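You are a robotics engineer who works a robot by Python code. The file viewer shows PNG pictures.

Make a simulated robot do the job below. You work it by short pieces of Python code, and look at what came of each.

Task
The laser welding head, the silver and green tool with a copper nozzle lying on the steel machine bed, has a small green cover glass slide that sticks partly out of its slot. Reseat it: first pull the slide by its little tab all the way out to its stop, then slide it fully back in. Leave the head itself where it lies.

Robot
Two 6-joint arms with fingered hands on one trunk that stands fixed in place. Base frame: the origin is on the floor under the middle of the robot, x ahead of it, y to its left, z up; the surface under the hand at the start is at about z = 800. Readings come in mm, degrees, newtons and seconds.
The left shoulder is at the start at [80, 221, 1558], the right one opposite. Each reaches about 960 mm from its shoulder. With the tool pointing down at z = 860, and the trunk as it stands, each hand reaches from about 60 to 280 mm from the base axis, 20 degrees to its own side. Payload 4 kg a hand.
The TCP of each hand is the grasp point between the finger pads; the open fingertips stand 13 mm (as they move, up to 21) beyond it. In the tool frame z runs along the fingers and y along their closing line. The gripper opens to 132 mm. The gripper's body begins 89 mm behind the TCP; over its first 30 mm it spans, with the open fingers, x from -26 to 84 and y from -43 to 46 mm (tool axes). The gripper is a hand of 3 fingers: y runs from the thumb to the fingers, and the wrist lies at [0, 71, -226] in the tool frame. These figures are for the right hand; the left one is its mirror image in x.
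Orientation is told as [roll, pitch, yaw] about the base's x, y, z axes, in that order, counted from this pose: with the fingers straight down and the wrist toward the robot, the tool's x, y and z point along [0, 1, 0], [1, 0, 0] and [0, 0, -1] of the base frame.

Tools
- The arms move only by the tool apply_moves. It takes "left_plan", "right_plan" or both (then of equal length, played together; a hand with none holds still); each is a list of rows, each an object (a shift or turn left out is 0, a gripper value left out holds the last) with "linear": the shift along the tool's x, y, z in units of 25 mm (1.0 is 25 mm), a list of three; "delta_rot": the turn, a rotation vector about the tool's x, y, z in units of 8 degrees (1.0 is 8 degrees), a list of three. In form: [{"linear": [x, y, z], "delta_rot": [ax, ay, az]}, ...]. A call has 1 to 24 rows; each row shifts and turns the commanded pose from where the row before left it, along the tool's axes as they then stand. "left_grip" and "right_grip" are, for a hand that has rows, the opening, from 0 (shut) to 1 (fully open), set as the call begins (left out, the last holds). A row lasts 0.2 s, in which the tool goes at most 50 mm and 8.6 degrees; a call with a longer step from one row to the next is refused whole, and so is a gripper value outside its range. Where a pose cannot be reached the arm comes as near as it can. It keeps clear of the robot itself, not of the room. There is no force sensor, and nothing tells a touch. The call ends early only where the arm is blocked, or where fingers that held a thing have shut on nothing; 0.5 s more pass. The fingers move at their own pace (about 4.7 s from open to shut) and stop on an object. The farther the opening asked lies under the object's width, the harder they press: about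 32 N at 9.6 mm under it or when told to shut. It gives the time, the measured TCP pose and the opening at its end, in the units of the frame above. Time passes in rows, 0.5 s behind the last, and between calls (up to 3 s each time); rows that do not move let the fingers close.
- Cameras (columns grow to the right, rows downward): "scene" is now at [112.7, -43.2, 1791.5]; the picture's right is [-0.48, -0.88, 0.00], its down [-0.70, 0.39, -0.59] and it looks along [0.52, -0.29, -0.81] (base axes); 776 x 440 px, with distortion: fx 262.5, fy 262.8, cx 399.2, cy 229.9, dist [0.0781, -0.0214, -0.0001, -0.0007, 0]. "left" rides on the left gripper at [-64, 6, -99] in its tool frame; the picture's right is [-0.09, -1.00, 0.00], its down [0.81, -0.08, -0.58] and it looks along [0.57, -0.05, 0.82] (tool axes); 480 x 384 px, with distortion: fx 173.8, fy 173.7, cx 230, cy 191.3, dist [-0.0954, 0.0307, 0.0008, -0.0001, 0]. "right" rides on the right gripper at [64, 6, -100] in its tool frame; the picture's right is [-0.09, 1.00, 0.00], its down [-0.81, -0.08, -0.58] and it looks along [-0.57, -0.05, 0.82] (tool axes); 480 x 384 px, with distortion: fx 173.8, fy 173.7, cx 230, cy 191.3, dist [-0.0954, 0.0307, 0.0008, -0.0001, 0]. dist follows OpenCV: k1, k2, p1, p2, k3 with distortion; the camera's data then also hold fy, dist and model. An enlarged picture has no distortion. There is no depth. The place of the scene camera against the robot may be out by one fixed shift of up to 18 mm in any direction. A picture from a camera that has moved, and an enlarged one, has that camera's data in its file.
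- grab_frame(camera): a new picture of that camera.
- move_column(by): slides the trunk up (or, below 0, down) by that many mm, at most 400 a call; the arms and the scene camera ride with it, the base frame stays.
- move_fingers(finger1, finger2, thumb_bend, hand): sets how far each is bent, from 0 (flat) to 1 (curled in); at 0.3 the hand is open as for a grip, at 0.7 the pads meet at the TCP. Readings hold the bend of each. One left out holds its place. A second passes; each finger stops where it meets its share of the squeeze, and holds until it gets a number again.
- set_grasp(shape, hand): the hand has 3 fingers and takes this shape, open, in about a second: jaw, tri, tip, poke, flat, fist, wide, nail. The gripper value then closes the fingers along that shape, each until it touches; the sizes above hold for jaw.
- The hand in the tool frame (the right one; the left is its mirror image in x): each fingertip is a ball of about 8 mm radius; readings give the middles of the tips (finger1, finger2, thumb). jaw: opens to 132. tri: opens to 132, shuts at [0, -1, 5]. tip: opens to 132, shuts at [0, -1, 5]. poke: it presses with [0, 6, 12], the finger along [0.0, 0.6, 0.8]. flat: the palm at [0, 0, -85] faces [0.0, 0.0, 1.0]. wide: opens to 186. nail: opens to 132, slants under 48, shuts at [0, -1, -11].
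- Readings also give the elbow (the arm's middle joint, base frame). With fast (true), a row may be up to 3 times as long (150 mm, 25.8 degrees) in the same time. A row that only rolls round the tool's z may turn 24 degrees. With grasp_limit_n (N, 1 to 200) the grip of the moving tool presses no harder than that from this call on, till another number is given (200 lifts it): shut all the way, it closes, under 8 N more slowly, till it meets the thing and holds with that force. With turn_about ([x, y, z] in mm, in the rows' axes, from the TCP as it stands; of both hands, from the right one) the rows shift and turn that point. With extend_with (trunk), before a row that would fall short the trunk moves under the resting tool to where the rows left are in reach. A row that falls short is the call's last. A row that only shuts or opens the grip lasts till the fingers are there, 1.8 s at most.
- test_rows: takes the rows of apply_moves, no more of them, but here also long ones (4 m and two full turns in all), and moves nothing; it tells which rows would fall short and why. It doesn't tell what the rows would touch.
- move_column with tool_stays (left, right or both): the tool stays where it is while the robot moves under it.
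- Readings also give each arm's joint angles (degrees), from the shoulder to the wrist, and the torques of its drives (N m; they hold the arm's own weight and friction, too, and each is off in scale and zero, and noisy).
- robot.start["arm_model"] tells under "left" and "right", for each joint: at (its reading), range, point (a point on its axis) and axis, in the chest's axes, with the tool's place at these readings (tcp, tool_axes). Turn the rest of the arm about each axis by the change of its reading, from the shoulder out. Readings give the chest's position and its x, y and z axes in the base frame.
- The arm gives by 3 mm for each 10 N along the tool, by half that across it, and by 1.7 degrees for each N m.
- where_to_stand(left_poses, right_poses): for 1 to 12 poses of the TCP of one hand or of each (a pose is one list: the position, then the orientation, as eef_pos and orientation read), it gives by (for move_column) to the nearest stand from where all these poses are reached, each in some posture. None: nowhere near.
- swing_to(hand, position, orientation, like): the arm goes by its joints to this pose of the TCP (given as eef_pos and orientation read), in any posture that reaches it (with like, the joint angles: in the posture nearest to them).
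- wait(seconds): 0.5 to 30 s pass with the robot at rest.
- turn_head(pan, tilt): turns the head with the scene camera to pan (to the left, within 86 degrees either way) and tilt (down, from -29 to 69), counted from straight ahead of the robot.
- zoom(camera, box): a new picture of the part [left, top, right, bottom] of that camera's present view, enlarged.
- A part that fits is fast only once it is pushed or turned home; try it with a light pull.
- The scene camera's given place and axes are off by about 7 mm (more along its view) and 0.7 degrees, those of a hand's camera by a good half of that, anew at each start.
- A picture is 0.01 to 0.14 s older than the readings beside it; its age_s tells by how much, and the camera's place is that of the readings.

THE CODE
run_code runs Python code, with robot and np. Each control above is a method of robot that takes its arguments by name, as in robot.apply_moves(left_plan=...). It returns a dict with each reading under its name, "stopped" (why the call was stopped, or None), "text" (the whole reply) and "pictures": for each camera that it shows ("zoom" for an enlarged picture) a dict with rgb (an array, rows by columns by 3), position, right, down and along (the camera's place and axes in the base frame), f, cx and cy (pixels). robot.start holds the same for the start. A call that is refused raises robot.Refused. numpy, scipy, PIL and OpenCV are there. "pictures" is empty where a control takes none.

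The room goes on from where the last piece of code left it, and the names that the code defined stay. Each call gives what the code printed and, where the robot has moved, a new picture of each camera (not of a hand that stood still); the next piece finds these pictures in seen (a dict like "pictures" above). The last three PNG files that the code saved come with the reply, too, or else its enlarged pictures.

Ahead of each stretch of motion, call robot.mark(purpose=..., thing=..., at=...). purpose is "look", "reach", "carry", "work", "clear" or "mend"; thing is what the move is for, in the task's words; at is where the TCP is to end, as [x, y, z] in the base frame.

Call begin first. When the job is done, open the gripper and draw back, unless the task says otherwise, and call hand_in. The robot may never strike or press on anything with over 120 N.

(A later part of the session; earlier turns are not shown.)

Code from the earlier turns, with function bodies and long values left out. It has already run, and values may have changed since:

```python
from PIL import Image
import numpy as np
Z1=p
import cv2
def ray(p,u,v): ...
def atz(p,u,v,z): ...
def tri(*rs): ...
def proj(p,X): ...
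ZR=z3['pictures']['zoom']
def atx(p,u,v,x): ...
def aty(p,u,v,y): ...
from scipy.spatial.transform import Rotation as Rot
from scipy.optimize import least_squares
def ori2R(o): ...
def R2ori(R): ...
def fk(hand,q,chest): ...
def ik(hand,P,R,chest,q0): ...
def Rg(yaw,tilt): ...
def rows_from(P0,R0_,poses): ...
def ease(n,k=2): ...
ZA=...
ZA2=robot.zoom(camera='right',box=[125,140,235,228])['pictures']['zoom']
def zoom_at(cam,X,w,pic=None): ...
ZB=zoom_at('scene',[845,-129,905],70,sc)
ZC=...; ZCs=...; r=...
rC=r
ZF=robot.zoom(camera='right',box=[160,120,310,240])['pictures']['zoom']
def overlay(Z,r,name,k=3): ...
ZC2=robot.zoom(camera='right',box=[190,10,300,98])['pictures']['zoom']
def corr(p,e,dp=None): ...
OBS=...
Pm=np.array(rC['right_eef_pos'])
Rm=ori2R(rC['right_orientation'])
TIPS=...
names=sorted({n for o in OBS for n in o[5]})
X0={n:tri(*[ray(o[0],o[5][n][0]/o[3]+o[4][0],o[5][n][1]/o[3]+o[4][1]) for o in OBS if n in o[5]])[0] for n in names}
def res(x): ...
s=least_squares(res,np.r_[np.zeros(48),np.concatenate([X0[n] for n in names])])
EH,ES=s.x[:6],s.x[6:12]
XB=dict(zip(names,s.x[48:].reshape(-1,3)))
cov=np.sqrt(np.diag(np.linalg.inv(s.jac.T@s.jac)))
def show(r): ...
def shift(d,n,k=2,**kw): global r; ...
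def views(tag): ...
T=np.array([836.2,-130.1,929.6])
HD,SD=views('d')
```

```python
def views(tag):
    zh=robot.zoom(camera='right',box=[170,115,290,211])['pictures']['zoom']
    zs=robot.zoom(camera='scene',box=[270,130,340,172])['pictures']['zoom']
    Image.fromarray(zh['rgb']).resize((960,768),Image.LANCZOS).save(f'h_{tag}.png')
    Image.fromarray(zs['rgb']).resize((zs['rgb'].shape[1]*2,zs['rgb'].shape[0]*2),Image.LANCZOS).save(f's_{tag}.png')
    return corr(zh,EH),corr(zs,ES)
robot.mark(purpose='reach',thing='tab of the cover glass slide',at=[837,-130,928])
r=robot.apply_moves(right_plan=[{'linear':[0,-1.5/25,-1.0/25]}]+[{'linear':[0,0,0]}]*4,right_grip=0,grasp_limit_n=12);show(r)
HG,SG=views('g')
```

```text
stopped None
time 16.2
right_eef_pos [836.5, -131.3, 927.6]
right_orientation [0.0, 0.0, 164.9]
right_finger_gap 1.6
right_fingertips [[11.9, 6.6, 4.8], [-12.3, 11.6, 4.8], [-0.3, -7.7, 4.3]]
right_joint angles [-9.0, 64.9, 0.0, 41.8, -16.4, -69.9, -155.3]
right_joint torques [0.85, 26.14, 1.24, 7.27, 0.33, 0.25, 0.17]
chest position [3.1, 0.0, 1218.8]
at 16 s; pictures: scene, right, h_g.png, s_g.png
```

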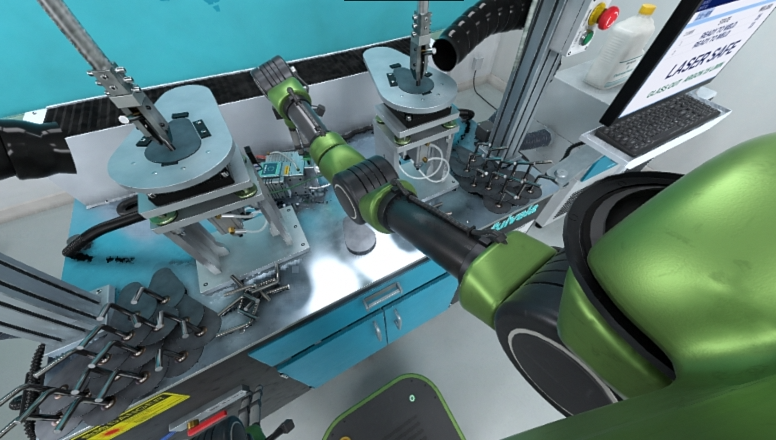

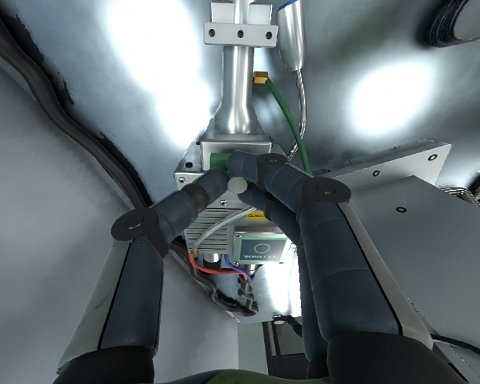

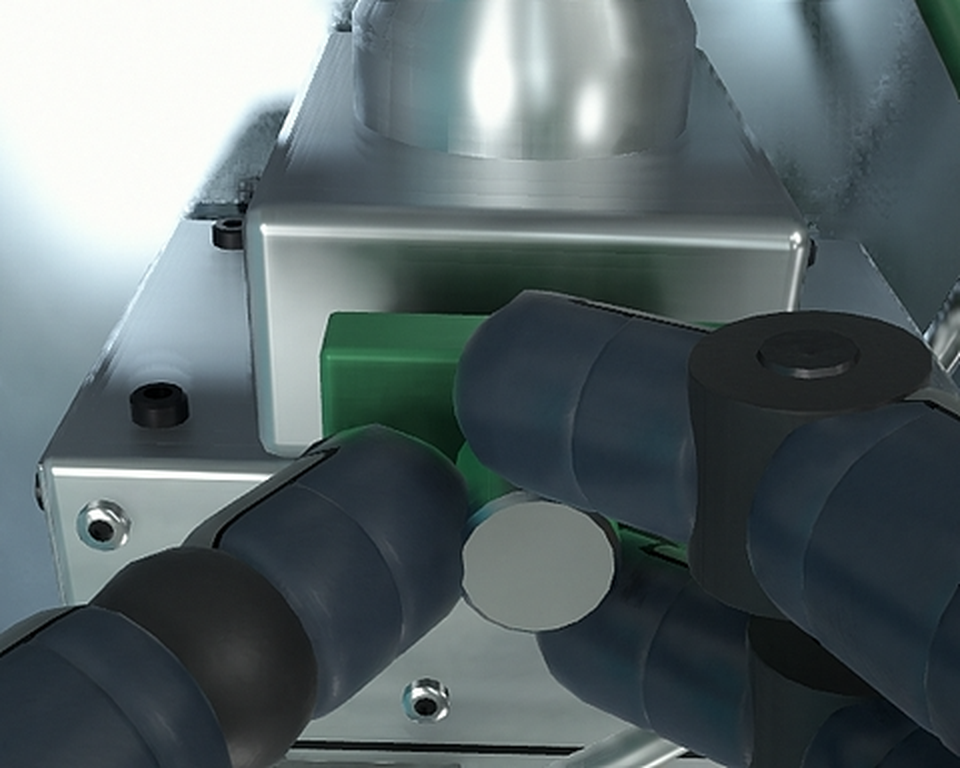

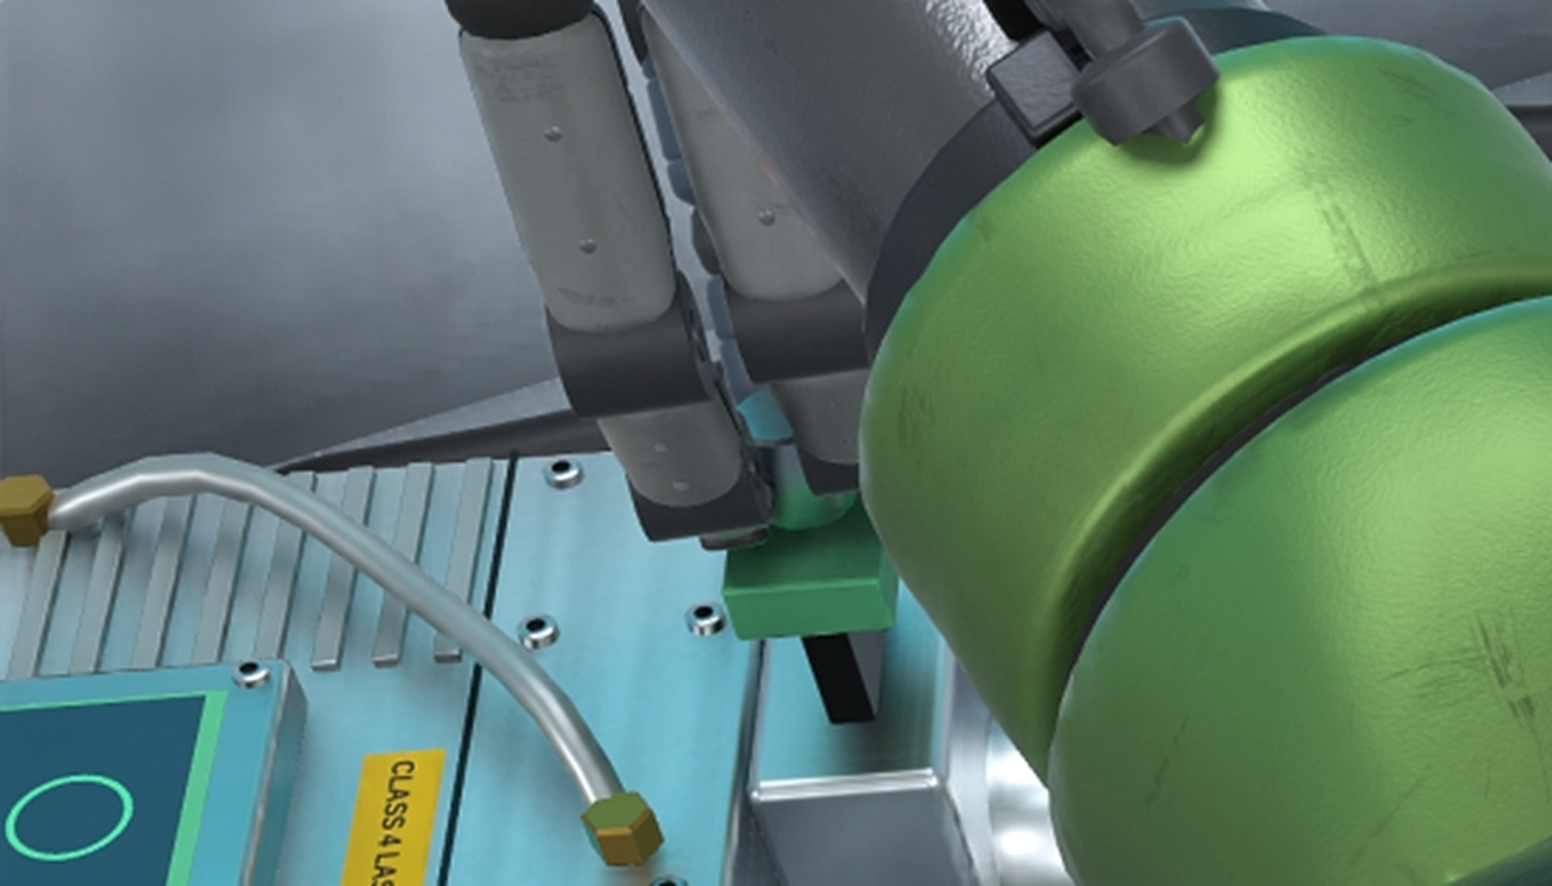

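```python
robot.mark(purpose='work',thing='cover glass slide, pull out by its tab to the stop',at=[836,-131,945])
shift([0,0.5,18],6)
H1,S1=views('p1')
```

```text
stopped None
time 18.0
right_eef_pos [835.8, -130.9, 944.6]
right_orientation [0.0, 0.0, 164.9]
right_finger_gap 1.9
right_fingertips [[12.1, 4.1, 4.6], [-12.3, 11.6, 4.8], [-0.3, -7.7, 4.3]]
right_joint angles [-9.1, 65.9, 0.0, 42.9, -16.2, -71.8, -155.9]
right_joint torques [-1.05, 26.95, 1.29, 7.51, 0.53, 0.11, 0.25]
chest position [3.6, -0.4, 1218.8]
at 18 s; pictures: scene, right, h_p1.png, s_p1.png
```

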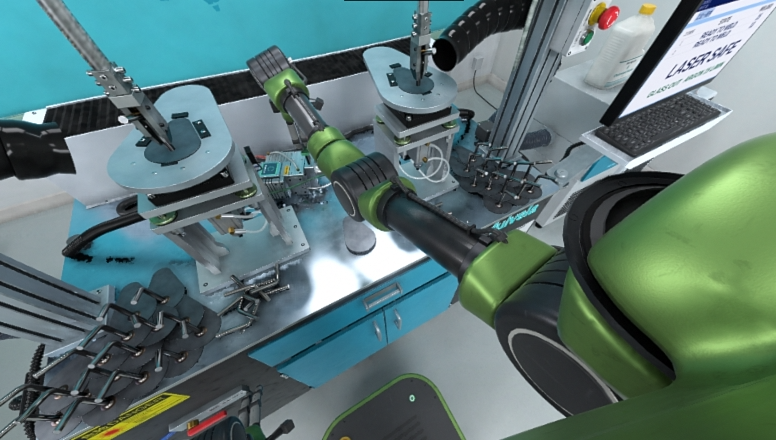

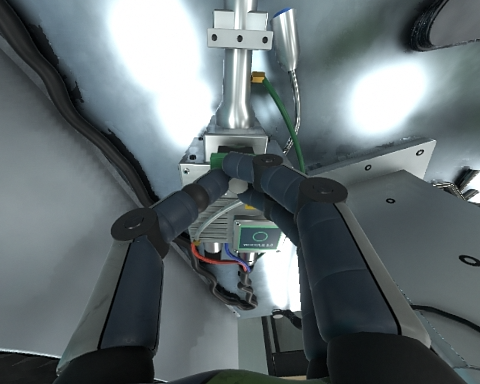

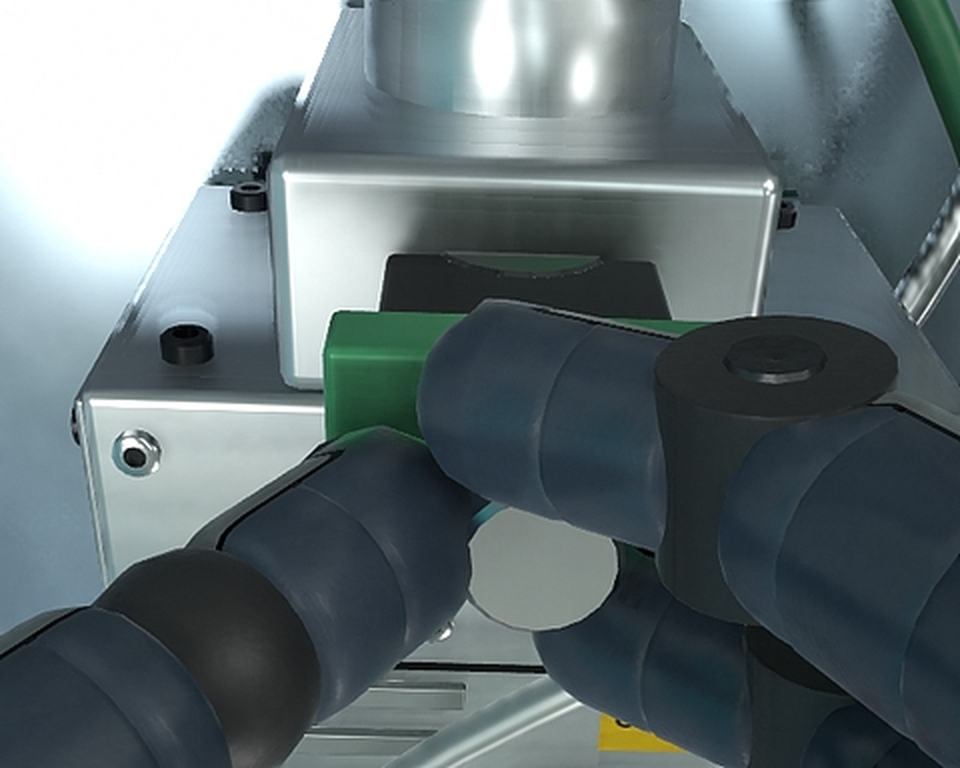

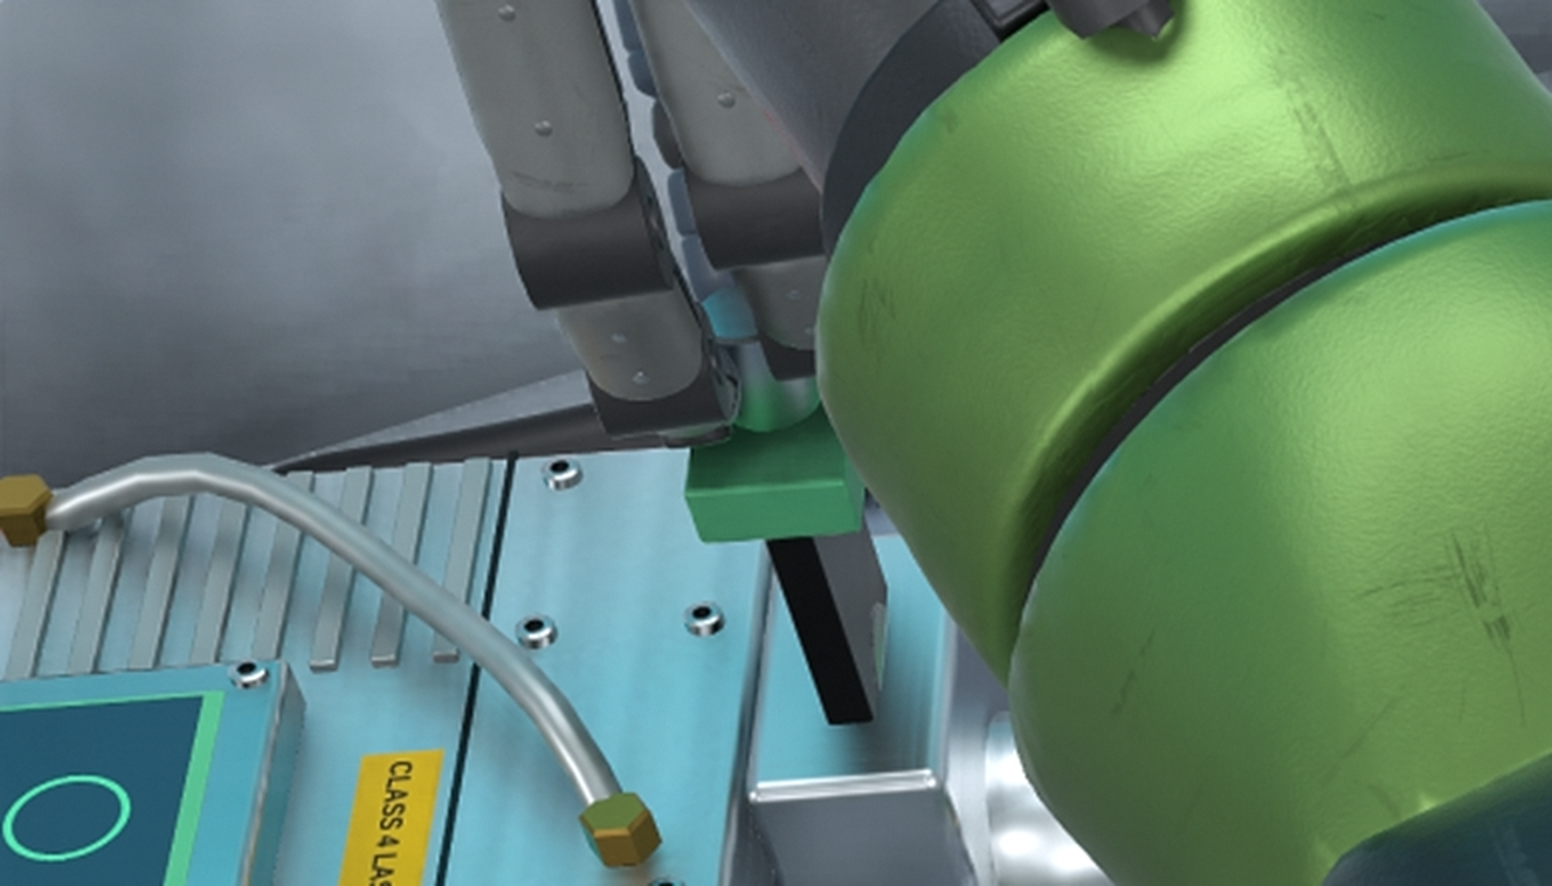

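```python
def match(S,T):
    m=cv2.matchTemplate(S['rgb'],T,cv2.TM_CCOEFF_NORMED);_,v,_,(x,y)=cv2.minMaxLoc(m)
    f=lambda a,b,c:0.5*(a-c)/(a-2*b+c)
    return np.array([x+f(*m[y,x-1:x+2]),y+f(*m[y-1:y+2,x])]),v
Tbody=SG['rgb'][370:440,170:340].copy()
def capedge(S):
    a=S['rgb'].astype(float);g=(a[...,1]-a[...,0]>45)&(a[...,1]-a[...,2]>22)&(a[...,2]>a[...,0]+12)
    g[:,:250]=False;g[:,520:]=False
    n,lab,stt,_=cv2.connectedComponentsWithStats(cv2.morphologyEx(g.astype(np.uint8),cv2.MORPH_OPEN,np.ones((5,5),np.uint8)))
    i=1+np.argmax(stt[1:,4]);x0=stt[i,0]
    return np.array([x0+25,np.mean([np.where(lab[:,x]==i)[0].max() for x in range(x0+15,x0+36)])])
def height(S):
    b,v=match(S,Tbody);db=b-(170,370);u=capedge(S)-db
    o,d=ray(SG,*u);n=np.array([0.925,-0.38,0]);X=o+d*((XB['c3']-o)@n)/(d@n)
    return round(X[2],2),db
print(height(SG),height(S1))
log=[(927.6,height(SG)[0]),(944.6,height(S1)[0])]
for i in range(3):
    z0=r['right_eef_pos'][2]
    robot.mark(purpose='work',thing='cover glass slide, pull out by its tab to the stop',at=[836,-131,z0+9])
    shift([0,0,9],3,k=1)
    H2,S2=views('p2');h,db=height(S2);print('cap underside',h,db)
    log.append((r['right_eef_pos'][2],h))
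    if r['stopped'] or h-log[-2][1]<7.5 or np.linalg.norm(db)>2.5: break
print(log)
```

```text
(np.float64(906.76), array([ 0., -0.])) (np.float64(924.43), array([-1.07,  0.28]))
stopped None
time 18.9
right_eef_pos [835.2, -130.2, 954.6]
right_orientation [-0.1, 0.0, 164.9]
right_finger_gap 1.9
right_fingertips [[12.1, 4.1, 4.6], [-12.3, 11.6, 4.8], [-0.3, -7.7, 4.3]]
right_joint angles [-9.0, 66.4, 0.0, 43.4, -16.1, -72.7, -156.2]
right_joint torques [-0.16, 27.37, 1.17, 7.68, 0.45, -0.18, 0.18]
chest position [4.0, 1.4, 1217.1]
cap underside 932.99 [-0.31  0.02]
stopped None
time 19.6
right_eef_pos [837.0, -130.8, 960.4]
right_orientation [0.0, -0.1, 164.9]
right_finger_gap 1.8
right_fingertips [[12.5, 5.0, 3.9], [-12.3, 11.6, 4.8], [-0.3, -7.7, 4.3]]
right_joint angles [-9.1, 66.9, 0.0, 43.3, -16.1, -73.3, -156.3]
right_joint torques [-1.32, 29.63, 1.05, 8.66, 0.47, 0.32, 0.21]
chest position [4.2, 1.2, 1217.0]
cap underside 938.82 [-1.09 -0.05]
[(927.6, np.float64(906.76)), (944.6, np.float64(924.43)), (954.6, np.float64(932.99)), (960.4, np.float64(938.82))]
at 20 s; pictures: scene, right, h_p2.png, s_p2.png
```

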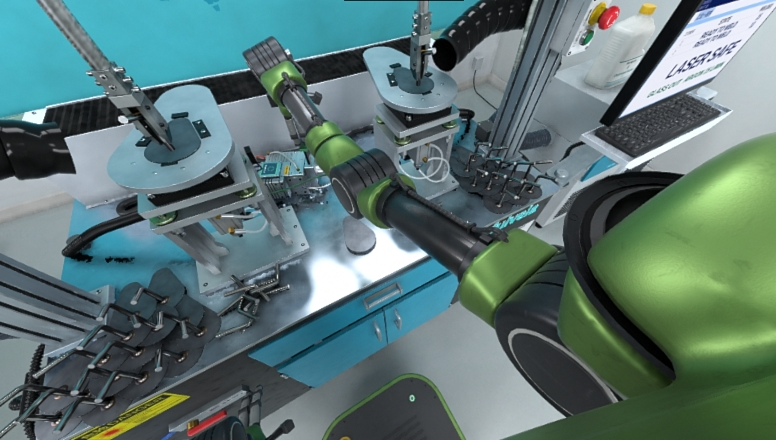

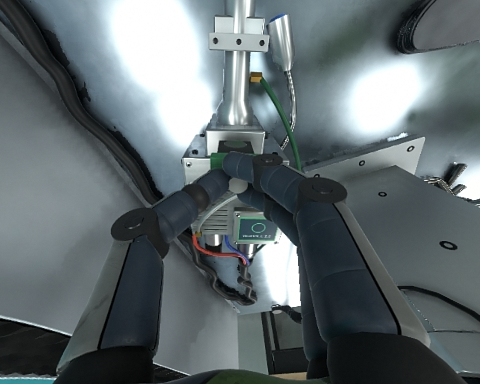

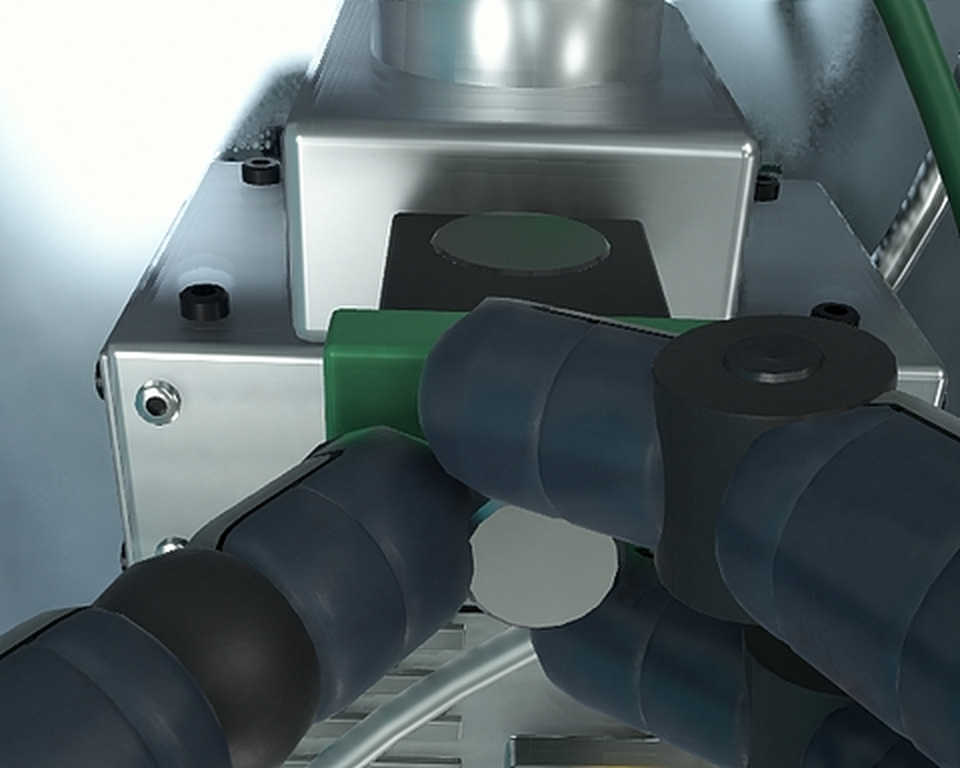

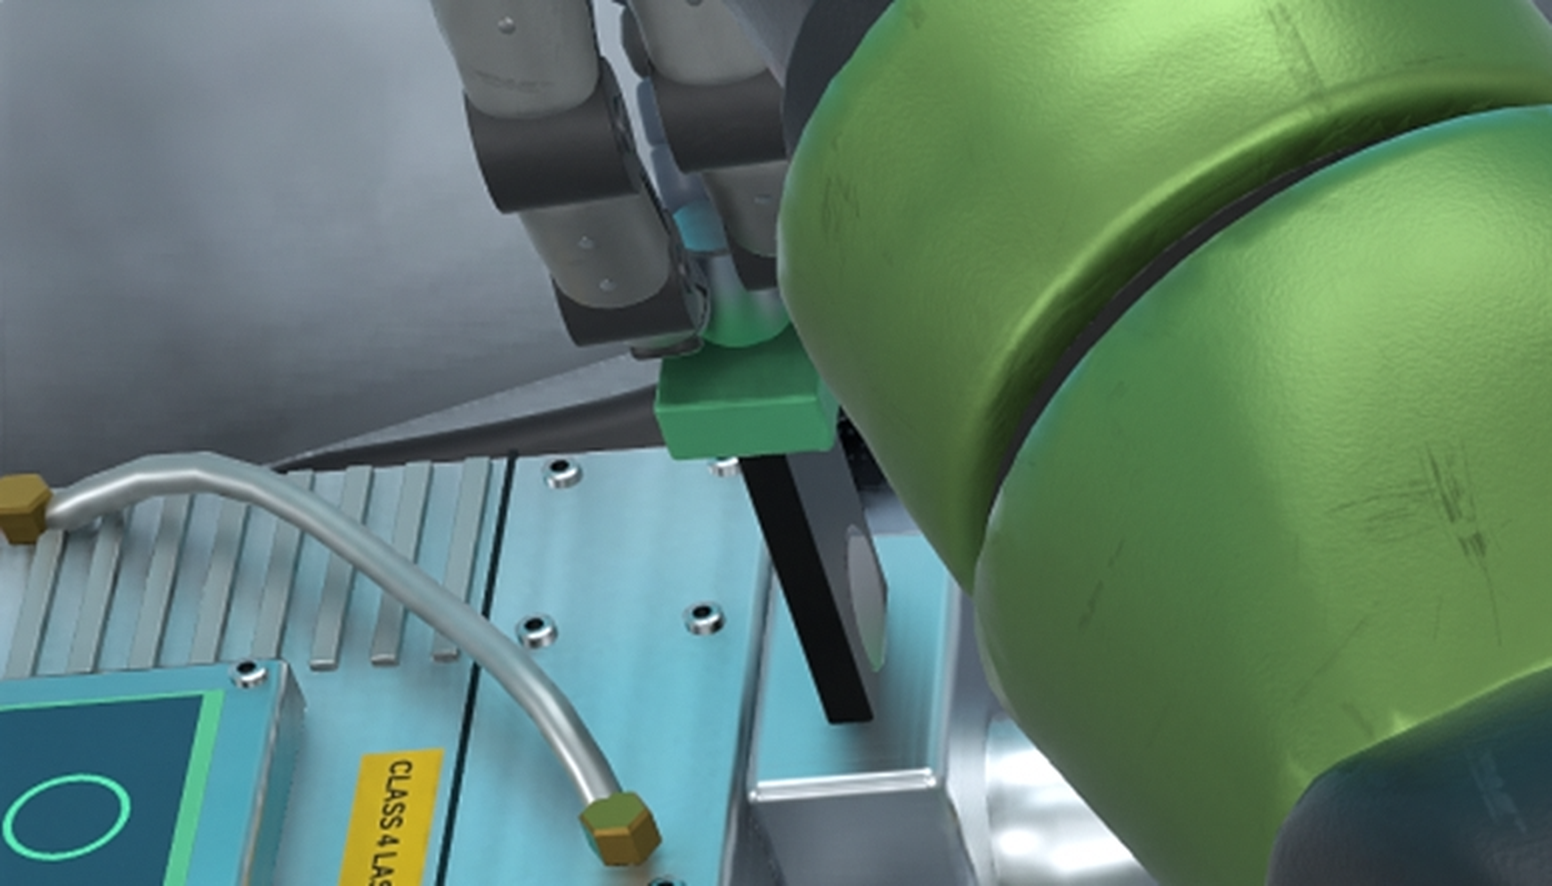

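```python
H2,S2=views('p2');print('settled',height(S2))
robot.mark(purpose='work',thing='cover glass slide, light pull against its stop',at=[836,-131,962])
shift([0,0,3.5],2,k=1)
H3,S3=views('p3');print(height(S3))
```

```text
settled (np.float64(938.82), array([-1.09, -0.05]))
stopped None
time 20.6
right_eef_pos [836.2, -129.9, 963.8]
right_orientation [0.0, -0.1, 165.0]
right_finger_gap 1.3
right_fingertips [[11.9, 4.5, 5.1], [-12.3, 11.6, 4.8], [-0.3, -7.7, 4.3]]
right_joint angles [-9.1, 66.8, 0.0, 44.1, -16.0, -73.9, -156.5]
right_joint torques [-0.38, 31.57, 1.24, 10.59, 0.1, 0.58, 0.15]
chest position [4.7, 0.6, 1218.5]
(np.float64(938.59), array([-0.29,  0.66]))
at 21 s; pictures: scene, right, s_p2.png, h_p3.png, s_p3.png
```

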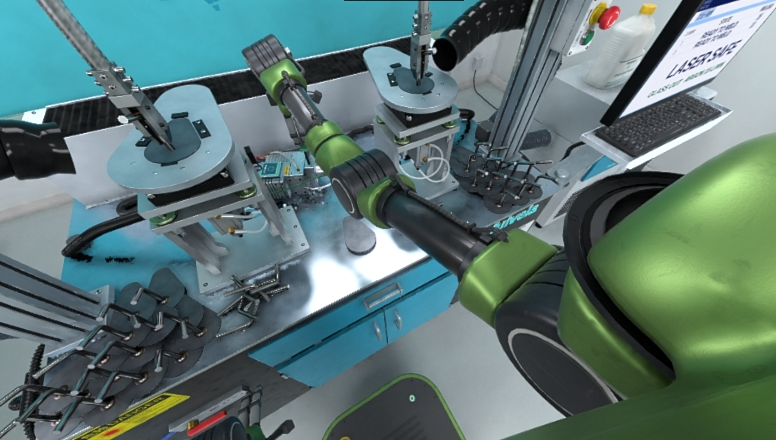

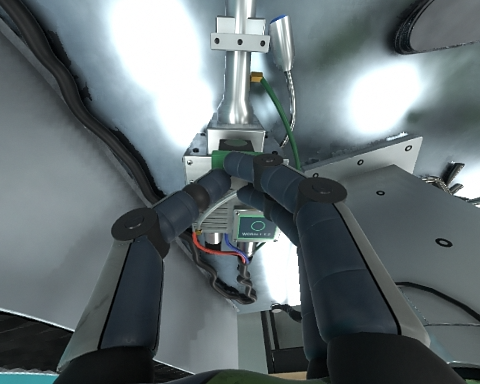

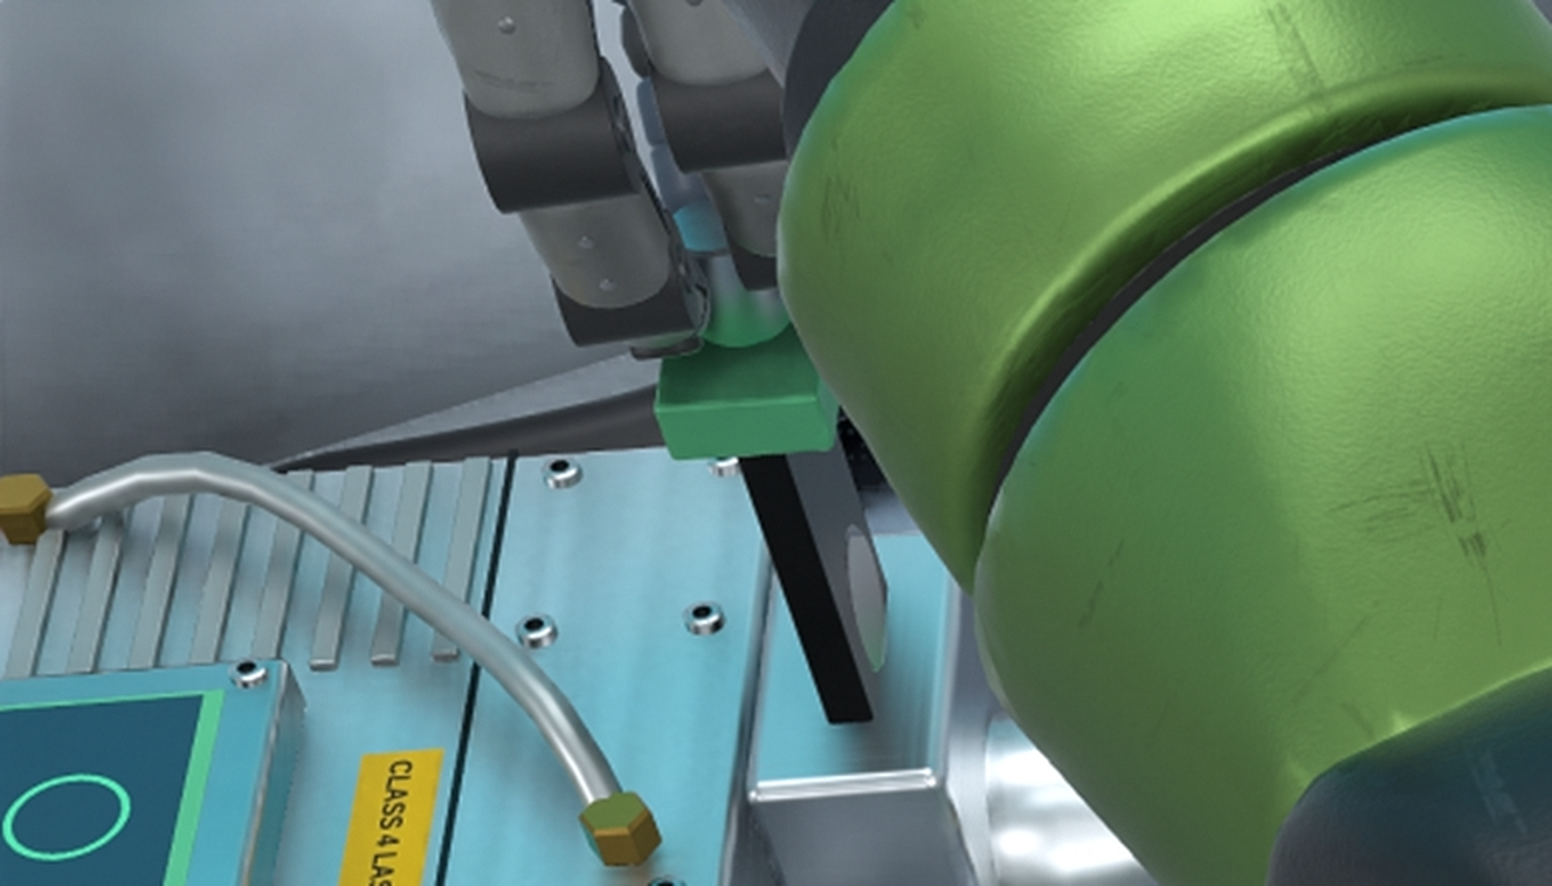

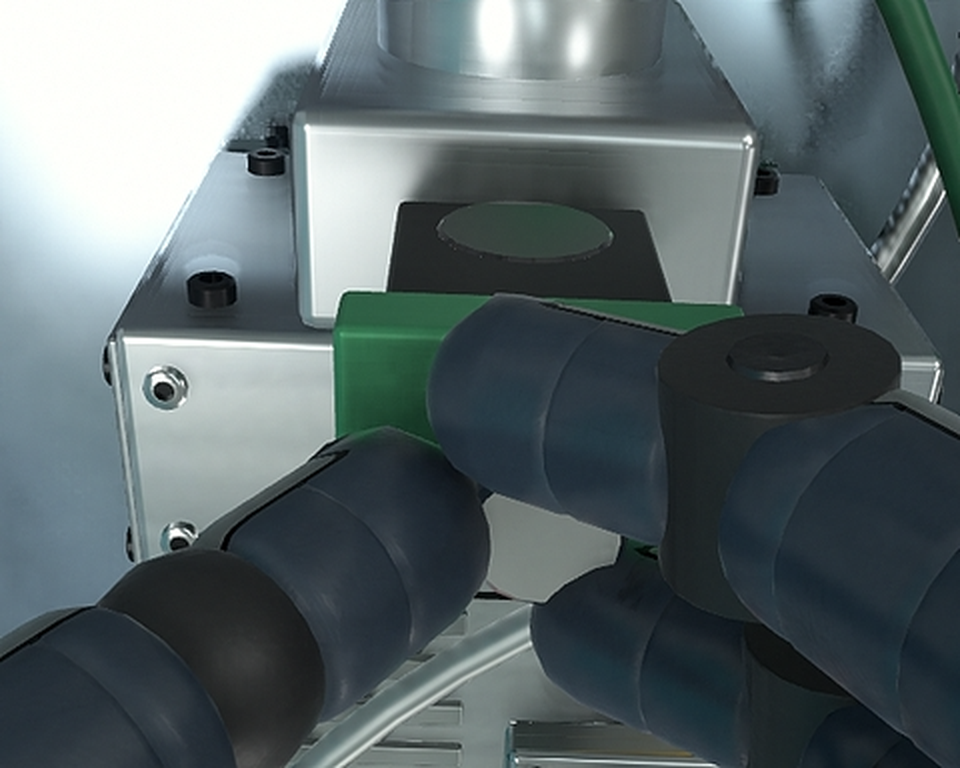

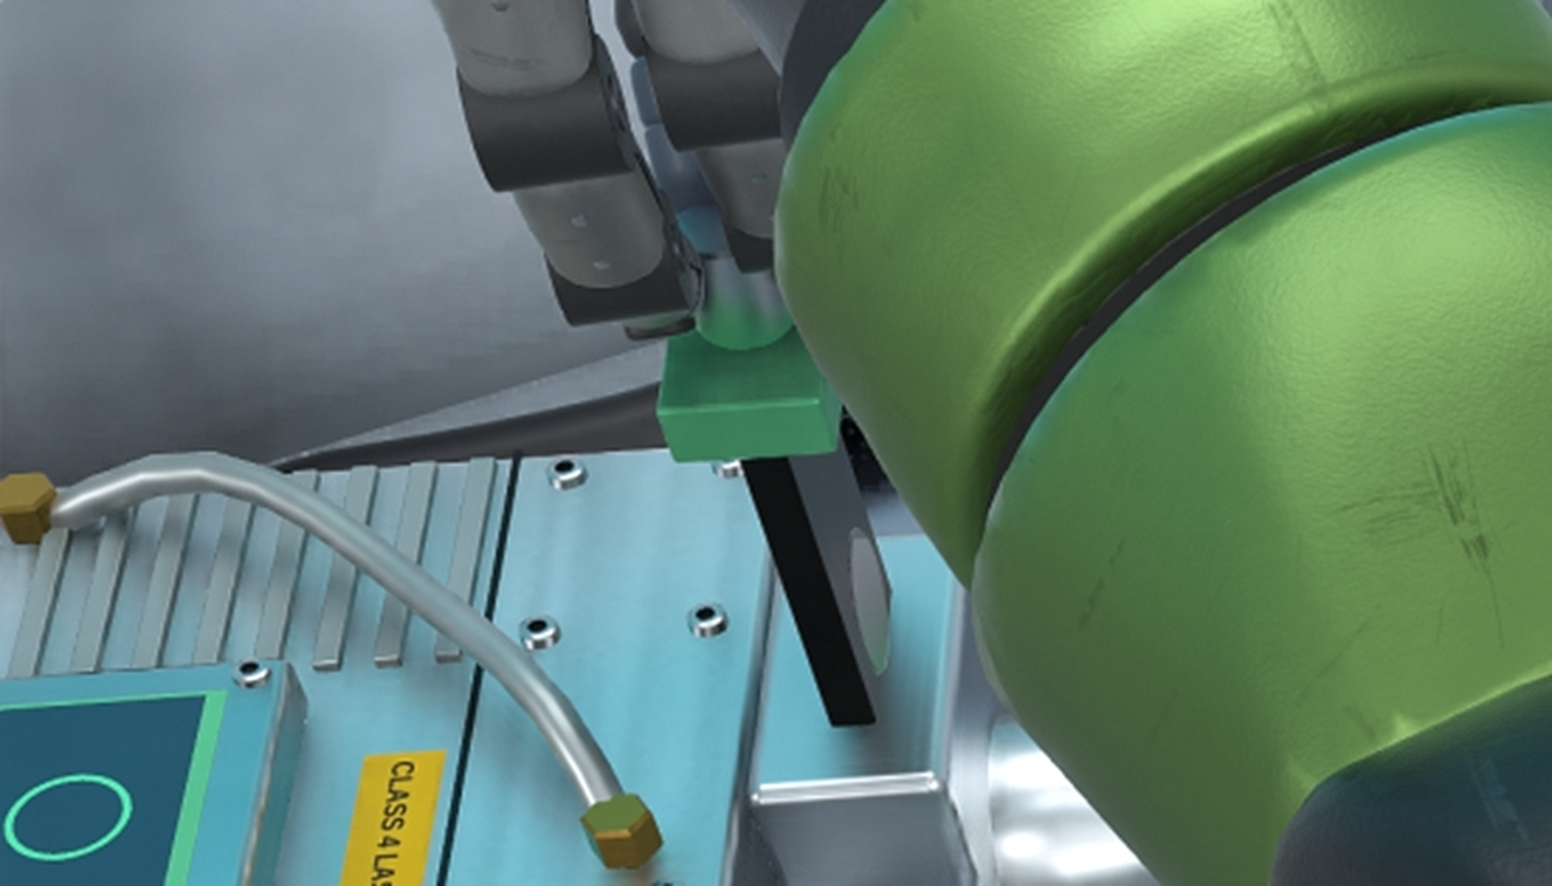

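```python
robot.mark(purpose='work',thing='cover glass slide, slide fully back in',at=[836,-131,906])
shift([0,0,-62],13)
H4,S4=views('in');print(height(S4))
```

```text
stopped None
time 23.5
right_eef_pos [838.4, -129.5, 920.5]
right_orientation [-0.2, 1.0, 164.8]
right_finger_gap 0.0
right_fingertips [[11.6, 4.9, 4.7], [-12.4, 6.1, 2.5], [-0.4, -0.8, 1.0]]
right_joint angles [-9.1, 64.3, 0.0, 41.0, -16.7, -67.9, -154.6]
right_joint torques [-0.53, 9.21, 1.2, -3.26, 1.23, -1.97, 0.28]
chest position [-1.3, 0.4, 1218.6]
Traceback (most recent call last):
  File "code23", line 4, in <module>
    H4,S4=views('in');print(height(S4))
                            ~~~~~~^^^^
  File "code21", line 14, in height
    b,v=match(S,Tbody);db=b-(170,370);u=capedge(S)-db
        ~~~~~^^^^^^^^^
  File "code21", line 5, in match
    return np.array([x+f(*m[y,x-1:x+2]),y+f(*m[y-1:y+2,x])]),v
                                          ~^^^^^^^^^^^^^^^
TypeError: match.<locals>.<lambda>() missing 1 required positional argument: 'c'
at 24 s; pictures: scene, right, h_in.png, s_in.png
```

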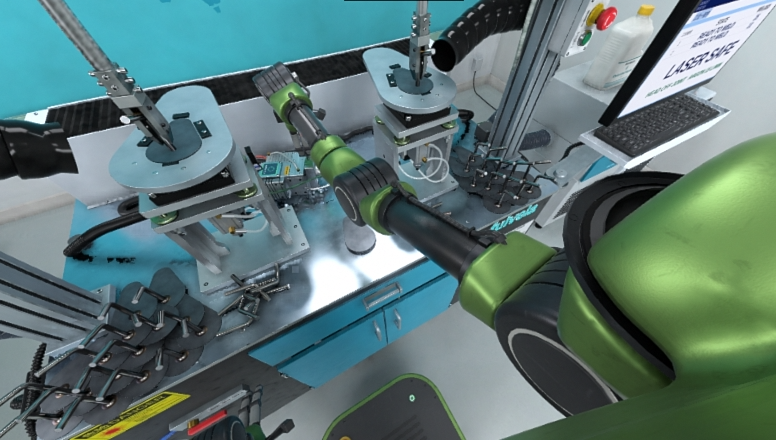

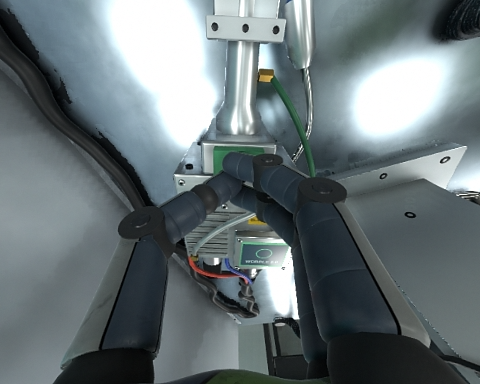

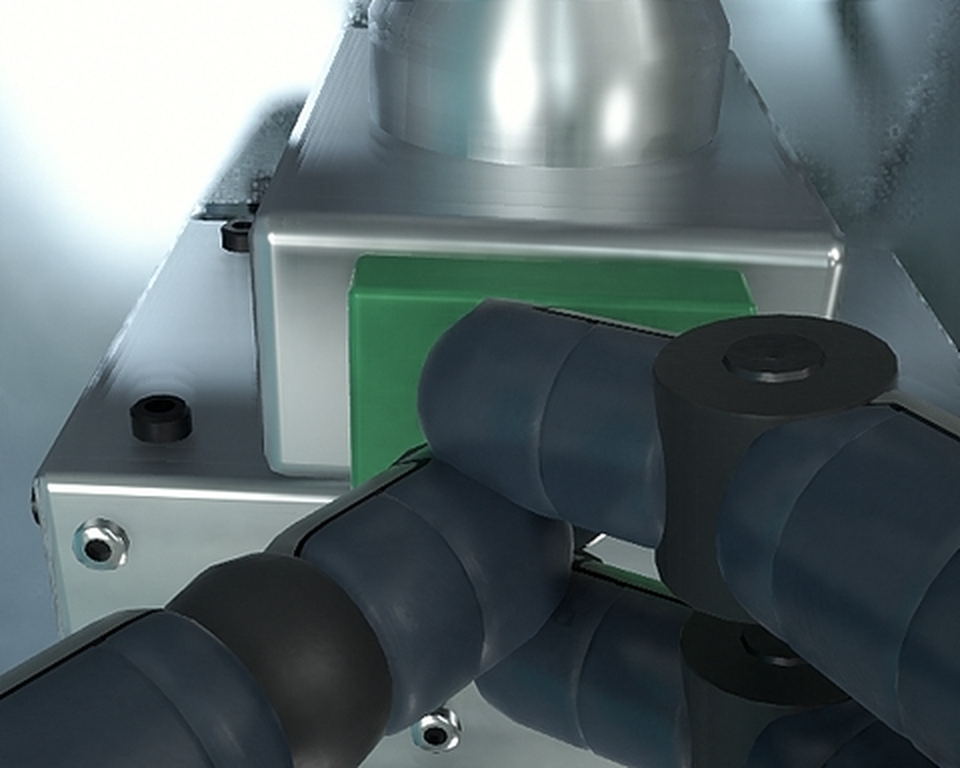

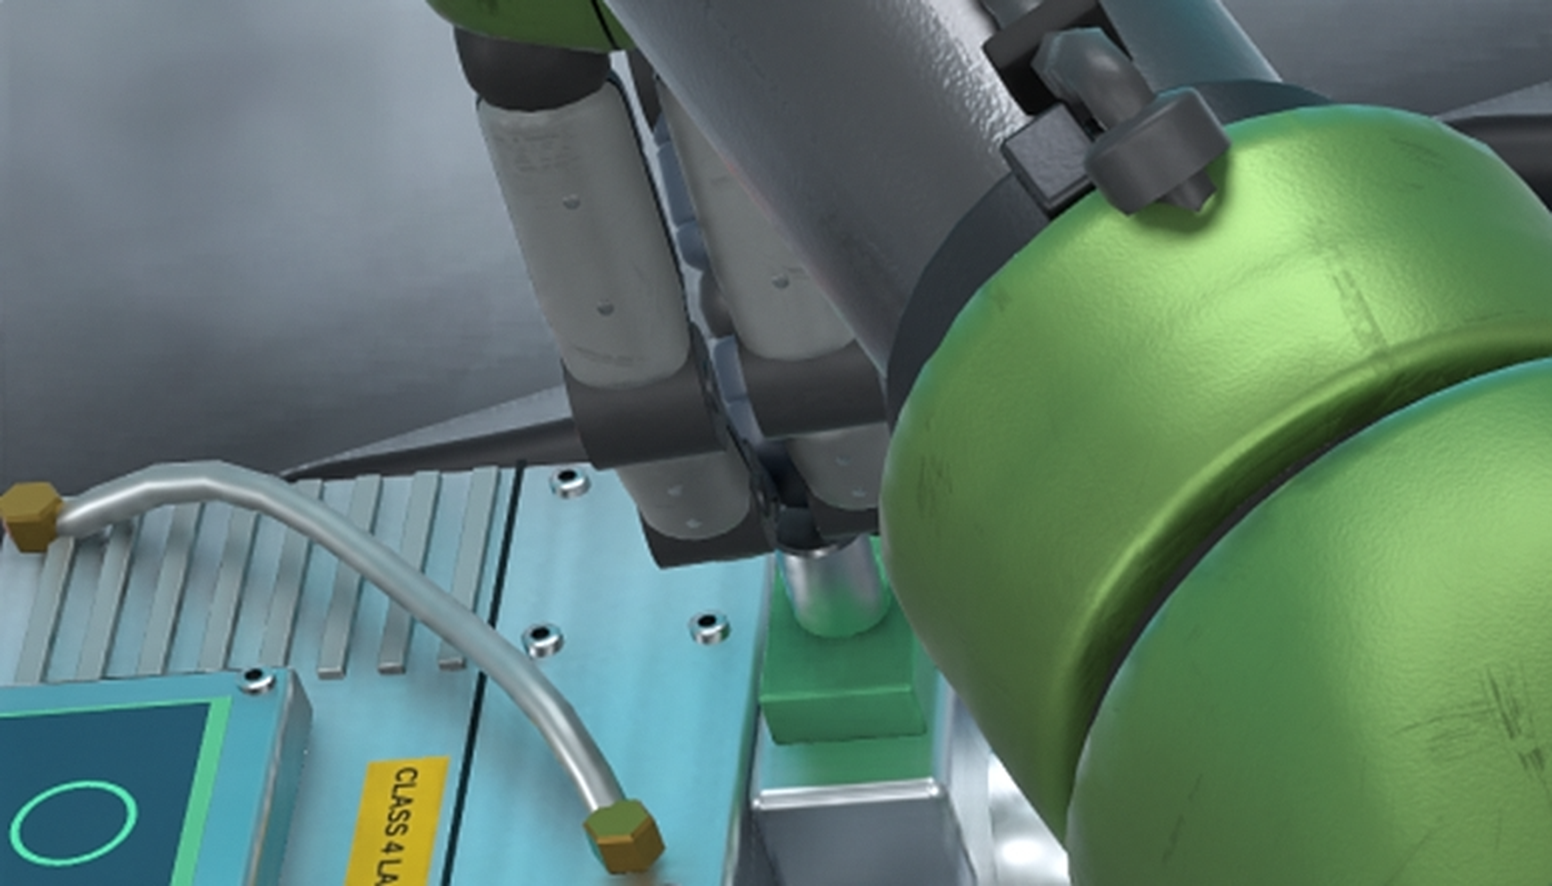

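```python
Tb2=SG['rgb'][365:425,170:340].copy()
def height(S):
    b,v=match(S,Tb2);db=b-(170,365);u=capedge(S)-db
    o,d=ray(SG,*u);n=np.array([0.925,-0.38,0]);X=o+d*((XB['c3']-o)@n)/(d@n)
    return round(X[2],2),db
b,v=match(S4,Tb2);db=b-(170,365);n=np.array([0.925,-0.38,0])
o,d=ray(SG,*(np.array([820,741])/2-db));print('cap underside',o+d*((XB['c3']-o)@n)/(d@n),db)
robot.mark(purpose='clear',thing='cover glass slide',at=[836,-130,950])
shift([0,0,44],5)
H5,S5=views('up')
print(2*proj(H5,XB['hf']),2*proj(H5,XB['hn']),2*proj(H5,XB['sf']),2*proj(H5,XB['c1']-[0,0,21.3]))
```

```text
cap underside [ 817.48 -117.71  887.93] [1.29 3.91]
stopped None
time 25.1
right_eef_pos [837.5, -130.6, 951.3]
right_orientation [0.0, 0.1, 164.8]
right_finger_gap 0.0
right_fingertips [[12.4, 5.1, 3.8], [-12.7, 5.9, 3.7], [-0.3, -1.8, 2.2]]
right_joint angles [-9.0, 66.4, 0.0, 42.4, -16.2, -71.9, -155.9]
right_joint torques [0.25, 25.61, 1.23, 6.6, 0.18, 0.49, 0.15]
chest position [2.4, -0.0, 1218.5]
[300.58 161.57] [772.9  171.69] [150.08 439.66] [372.8  187.48]
at 25 s; pictures: scene, right, h_up.png, s_up.png
```

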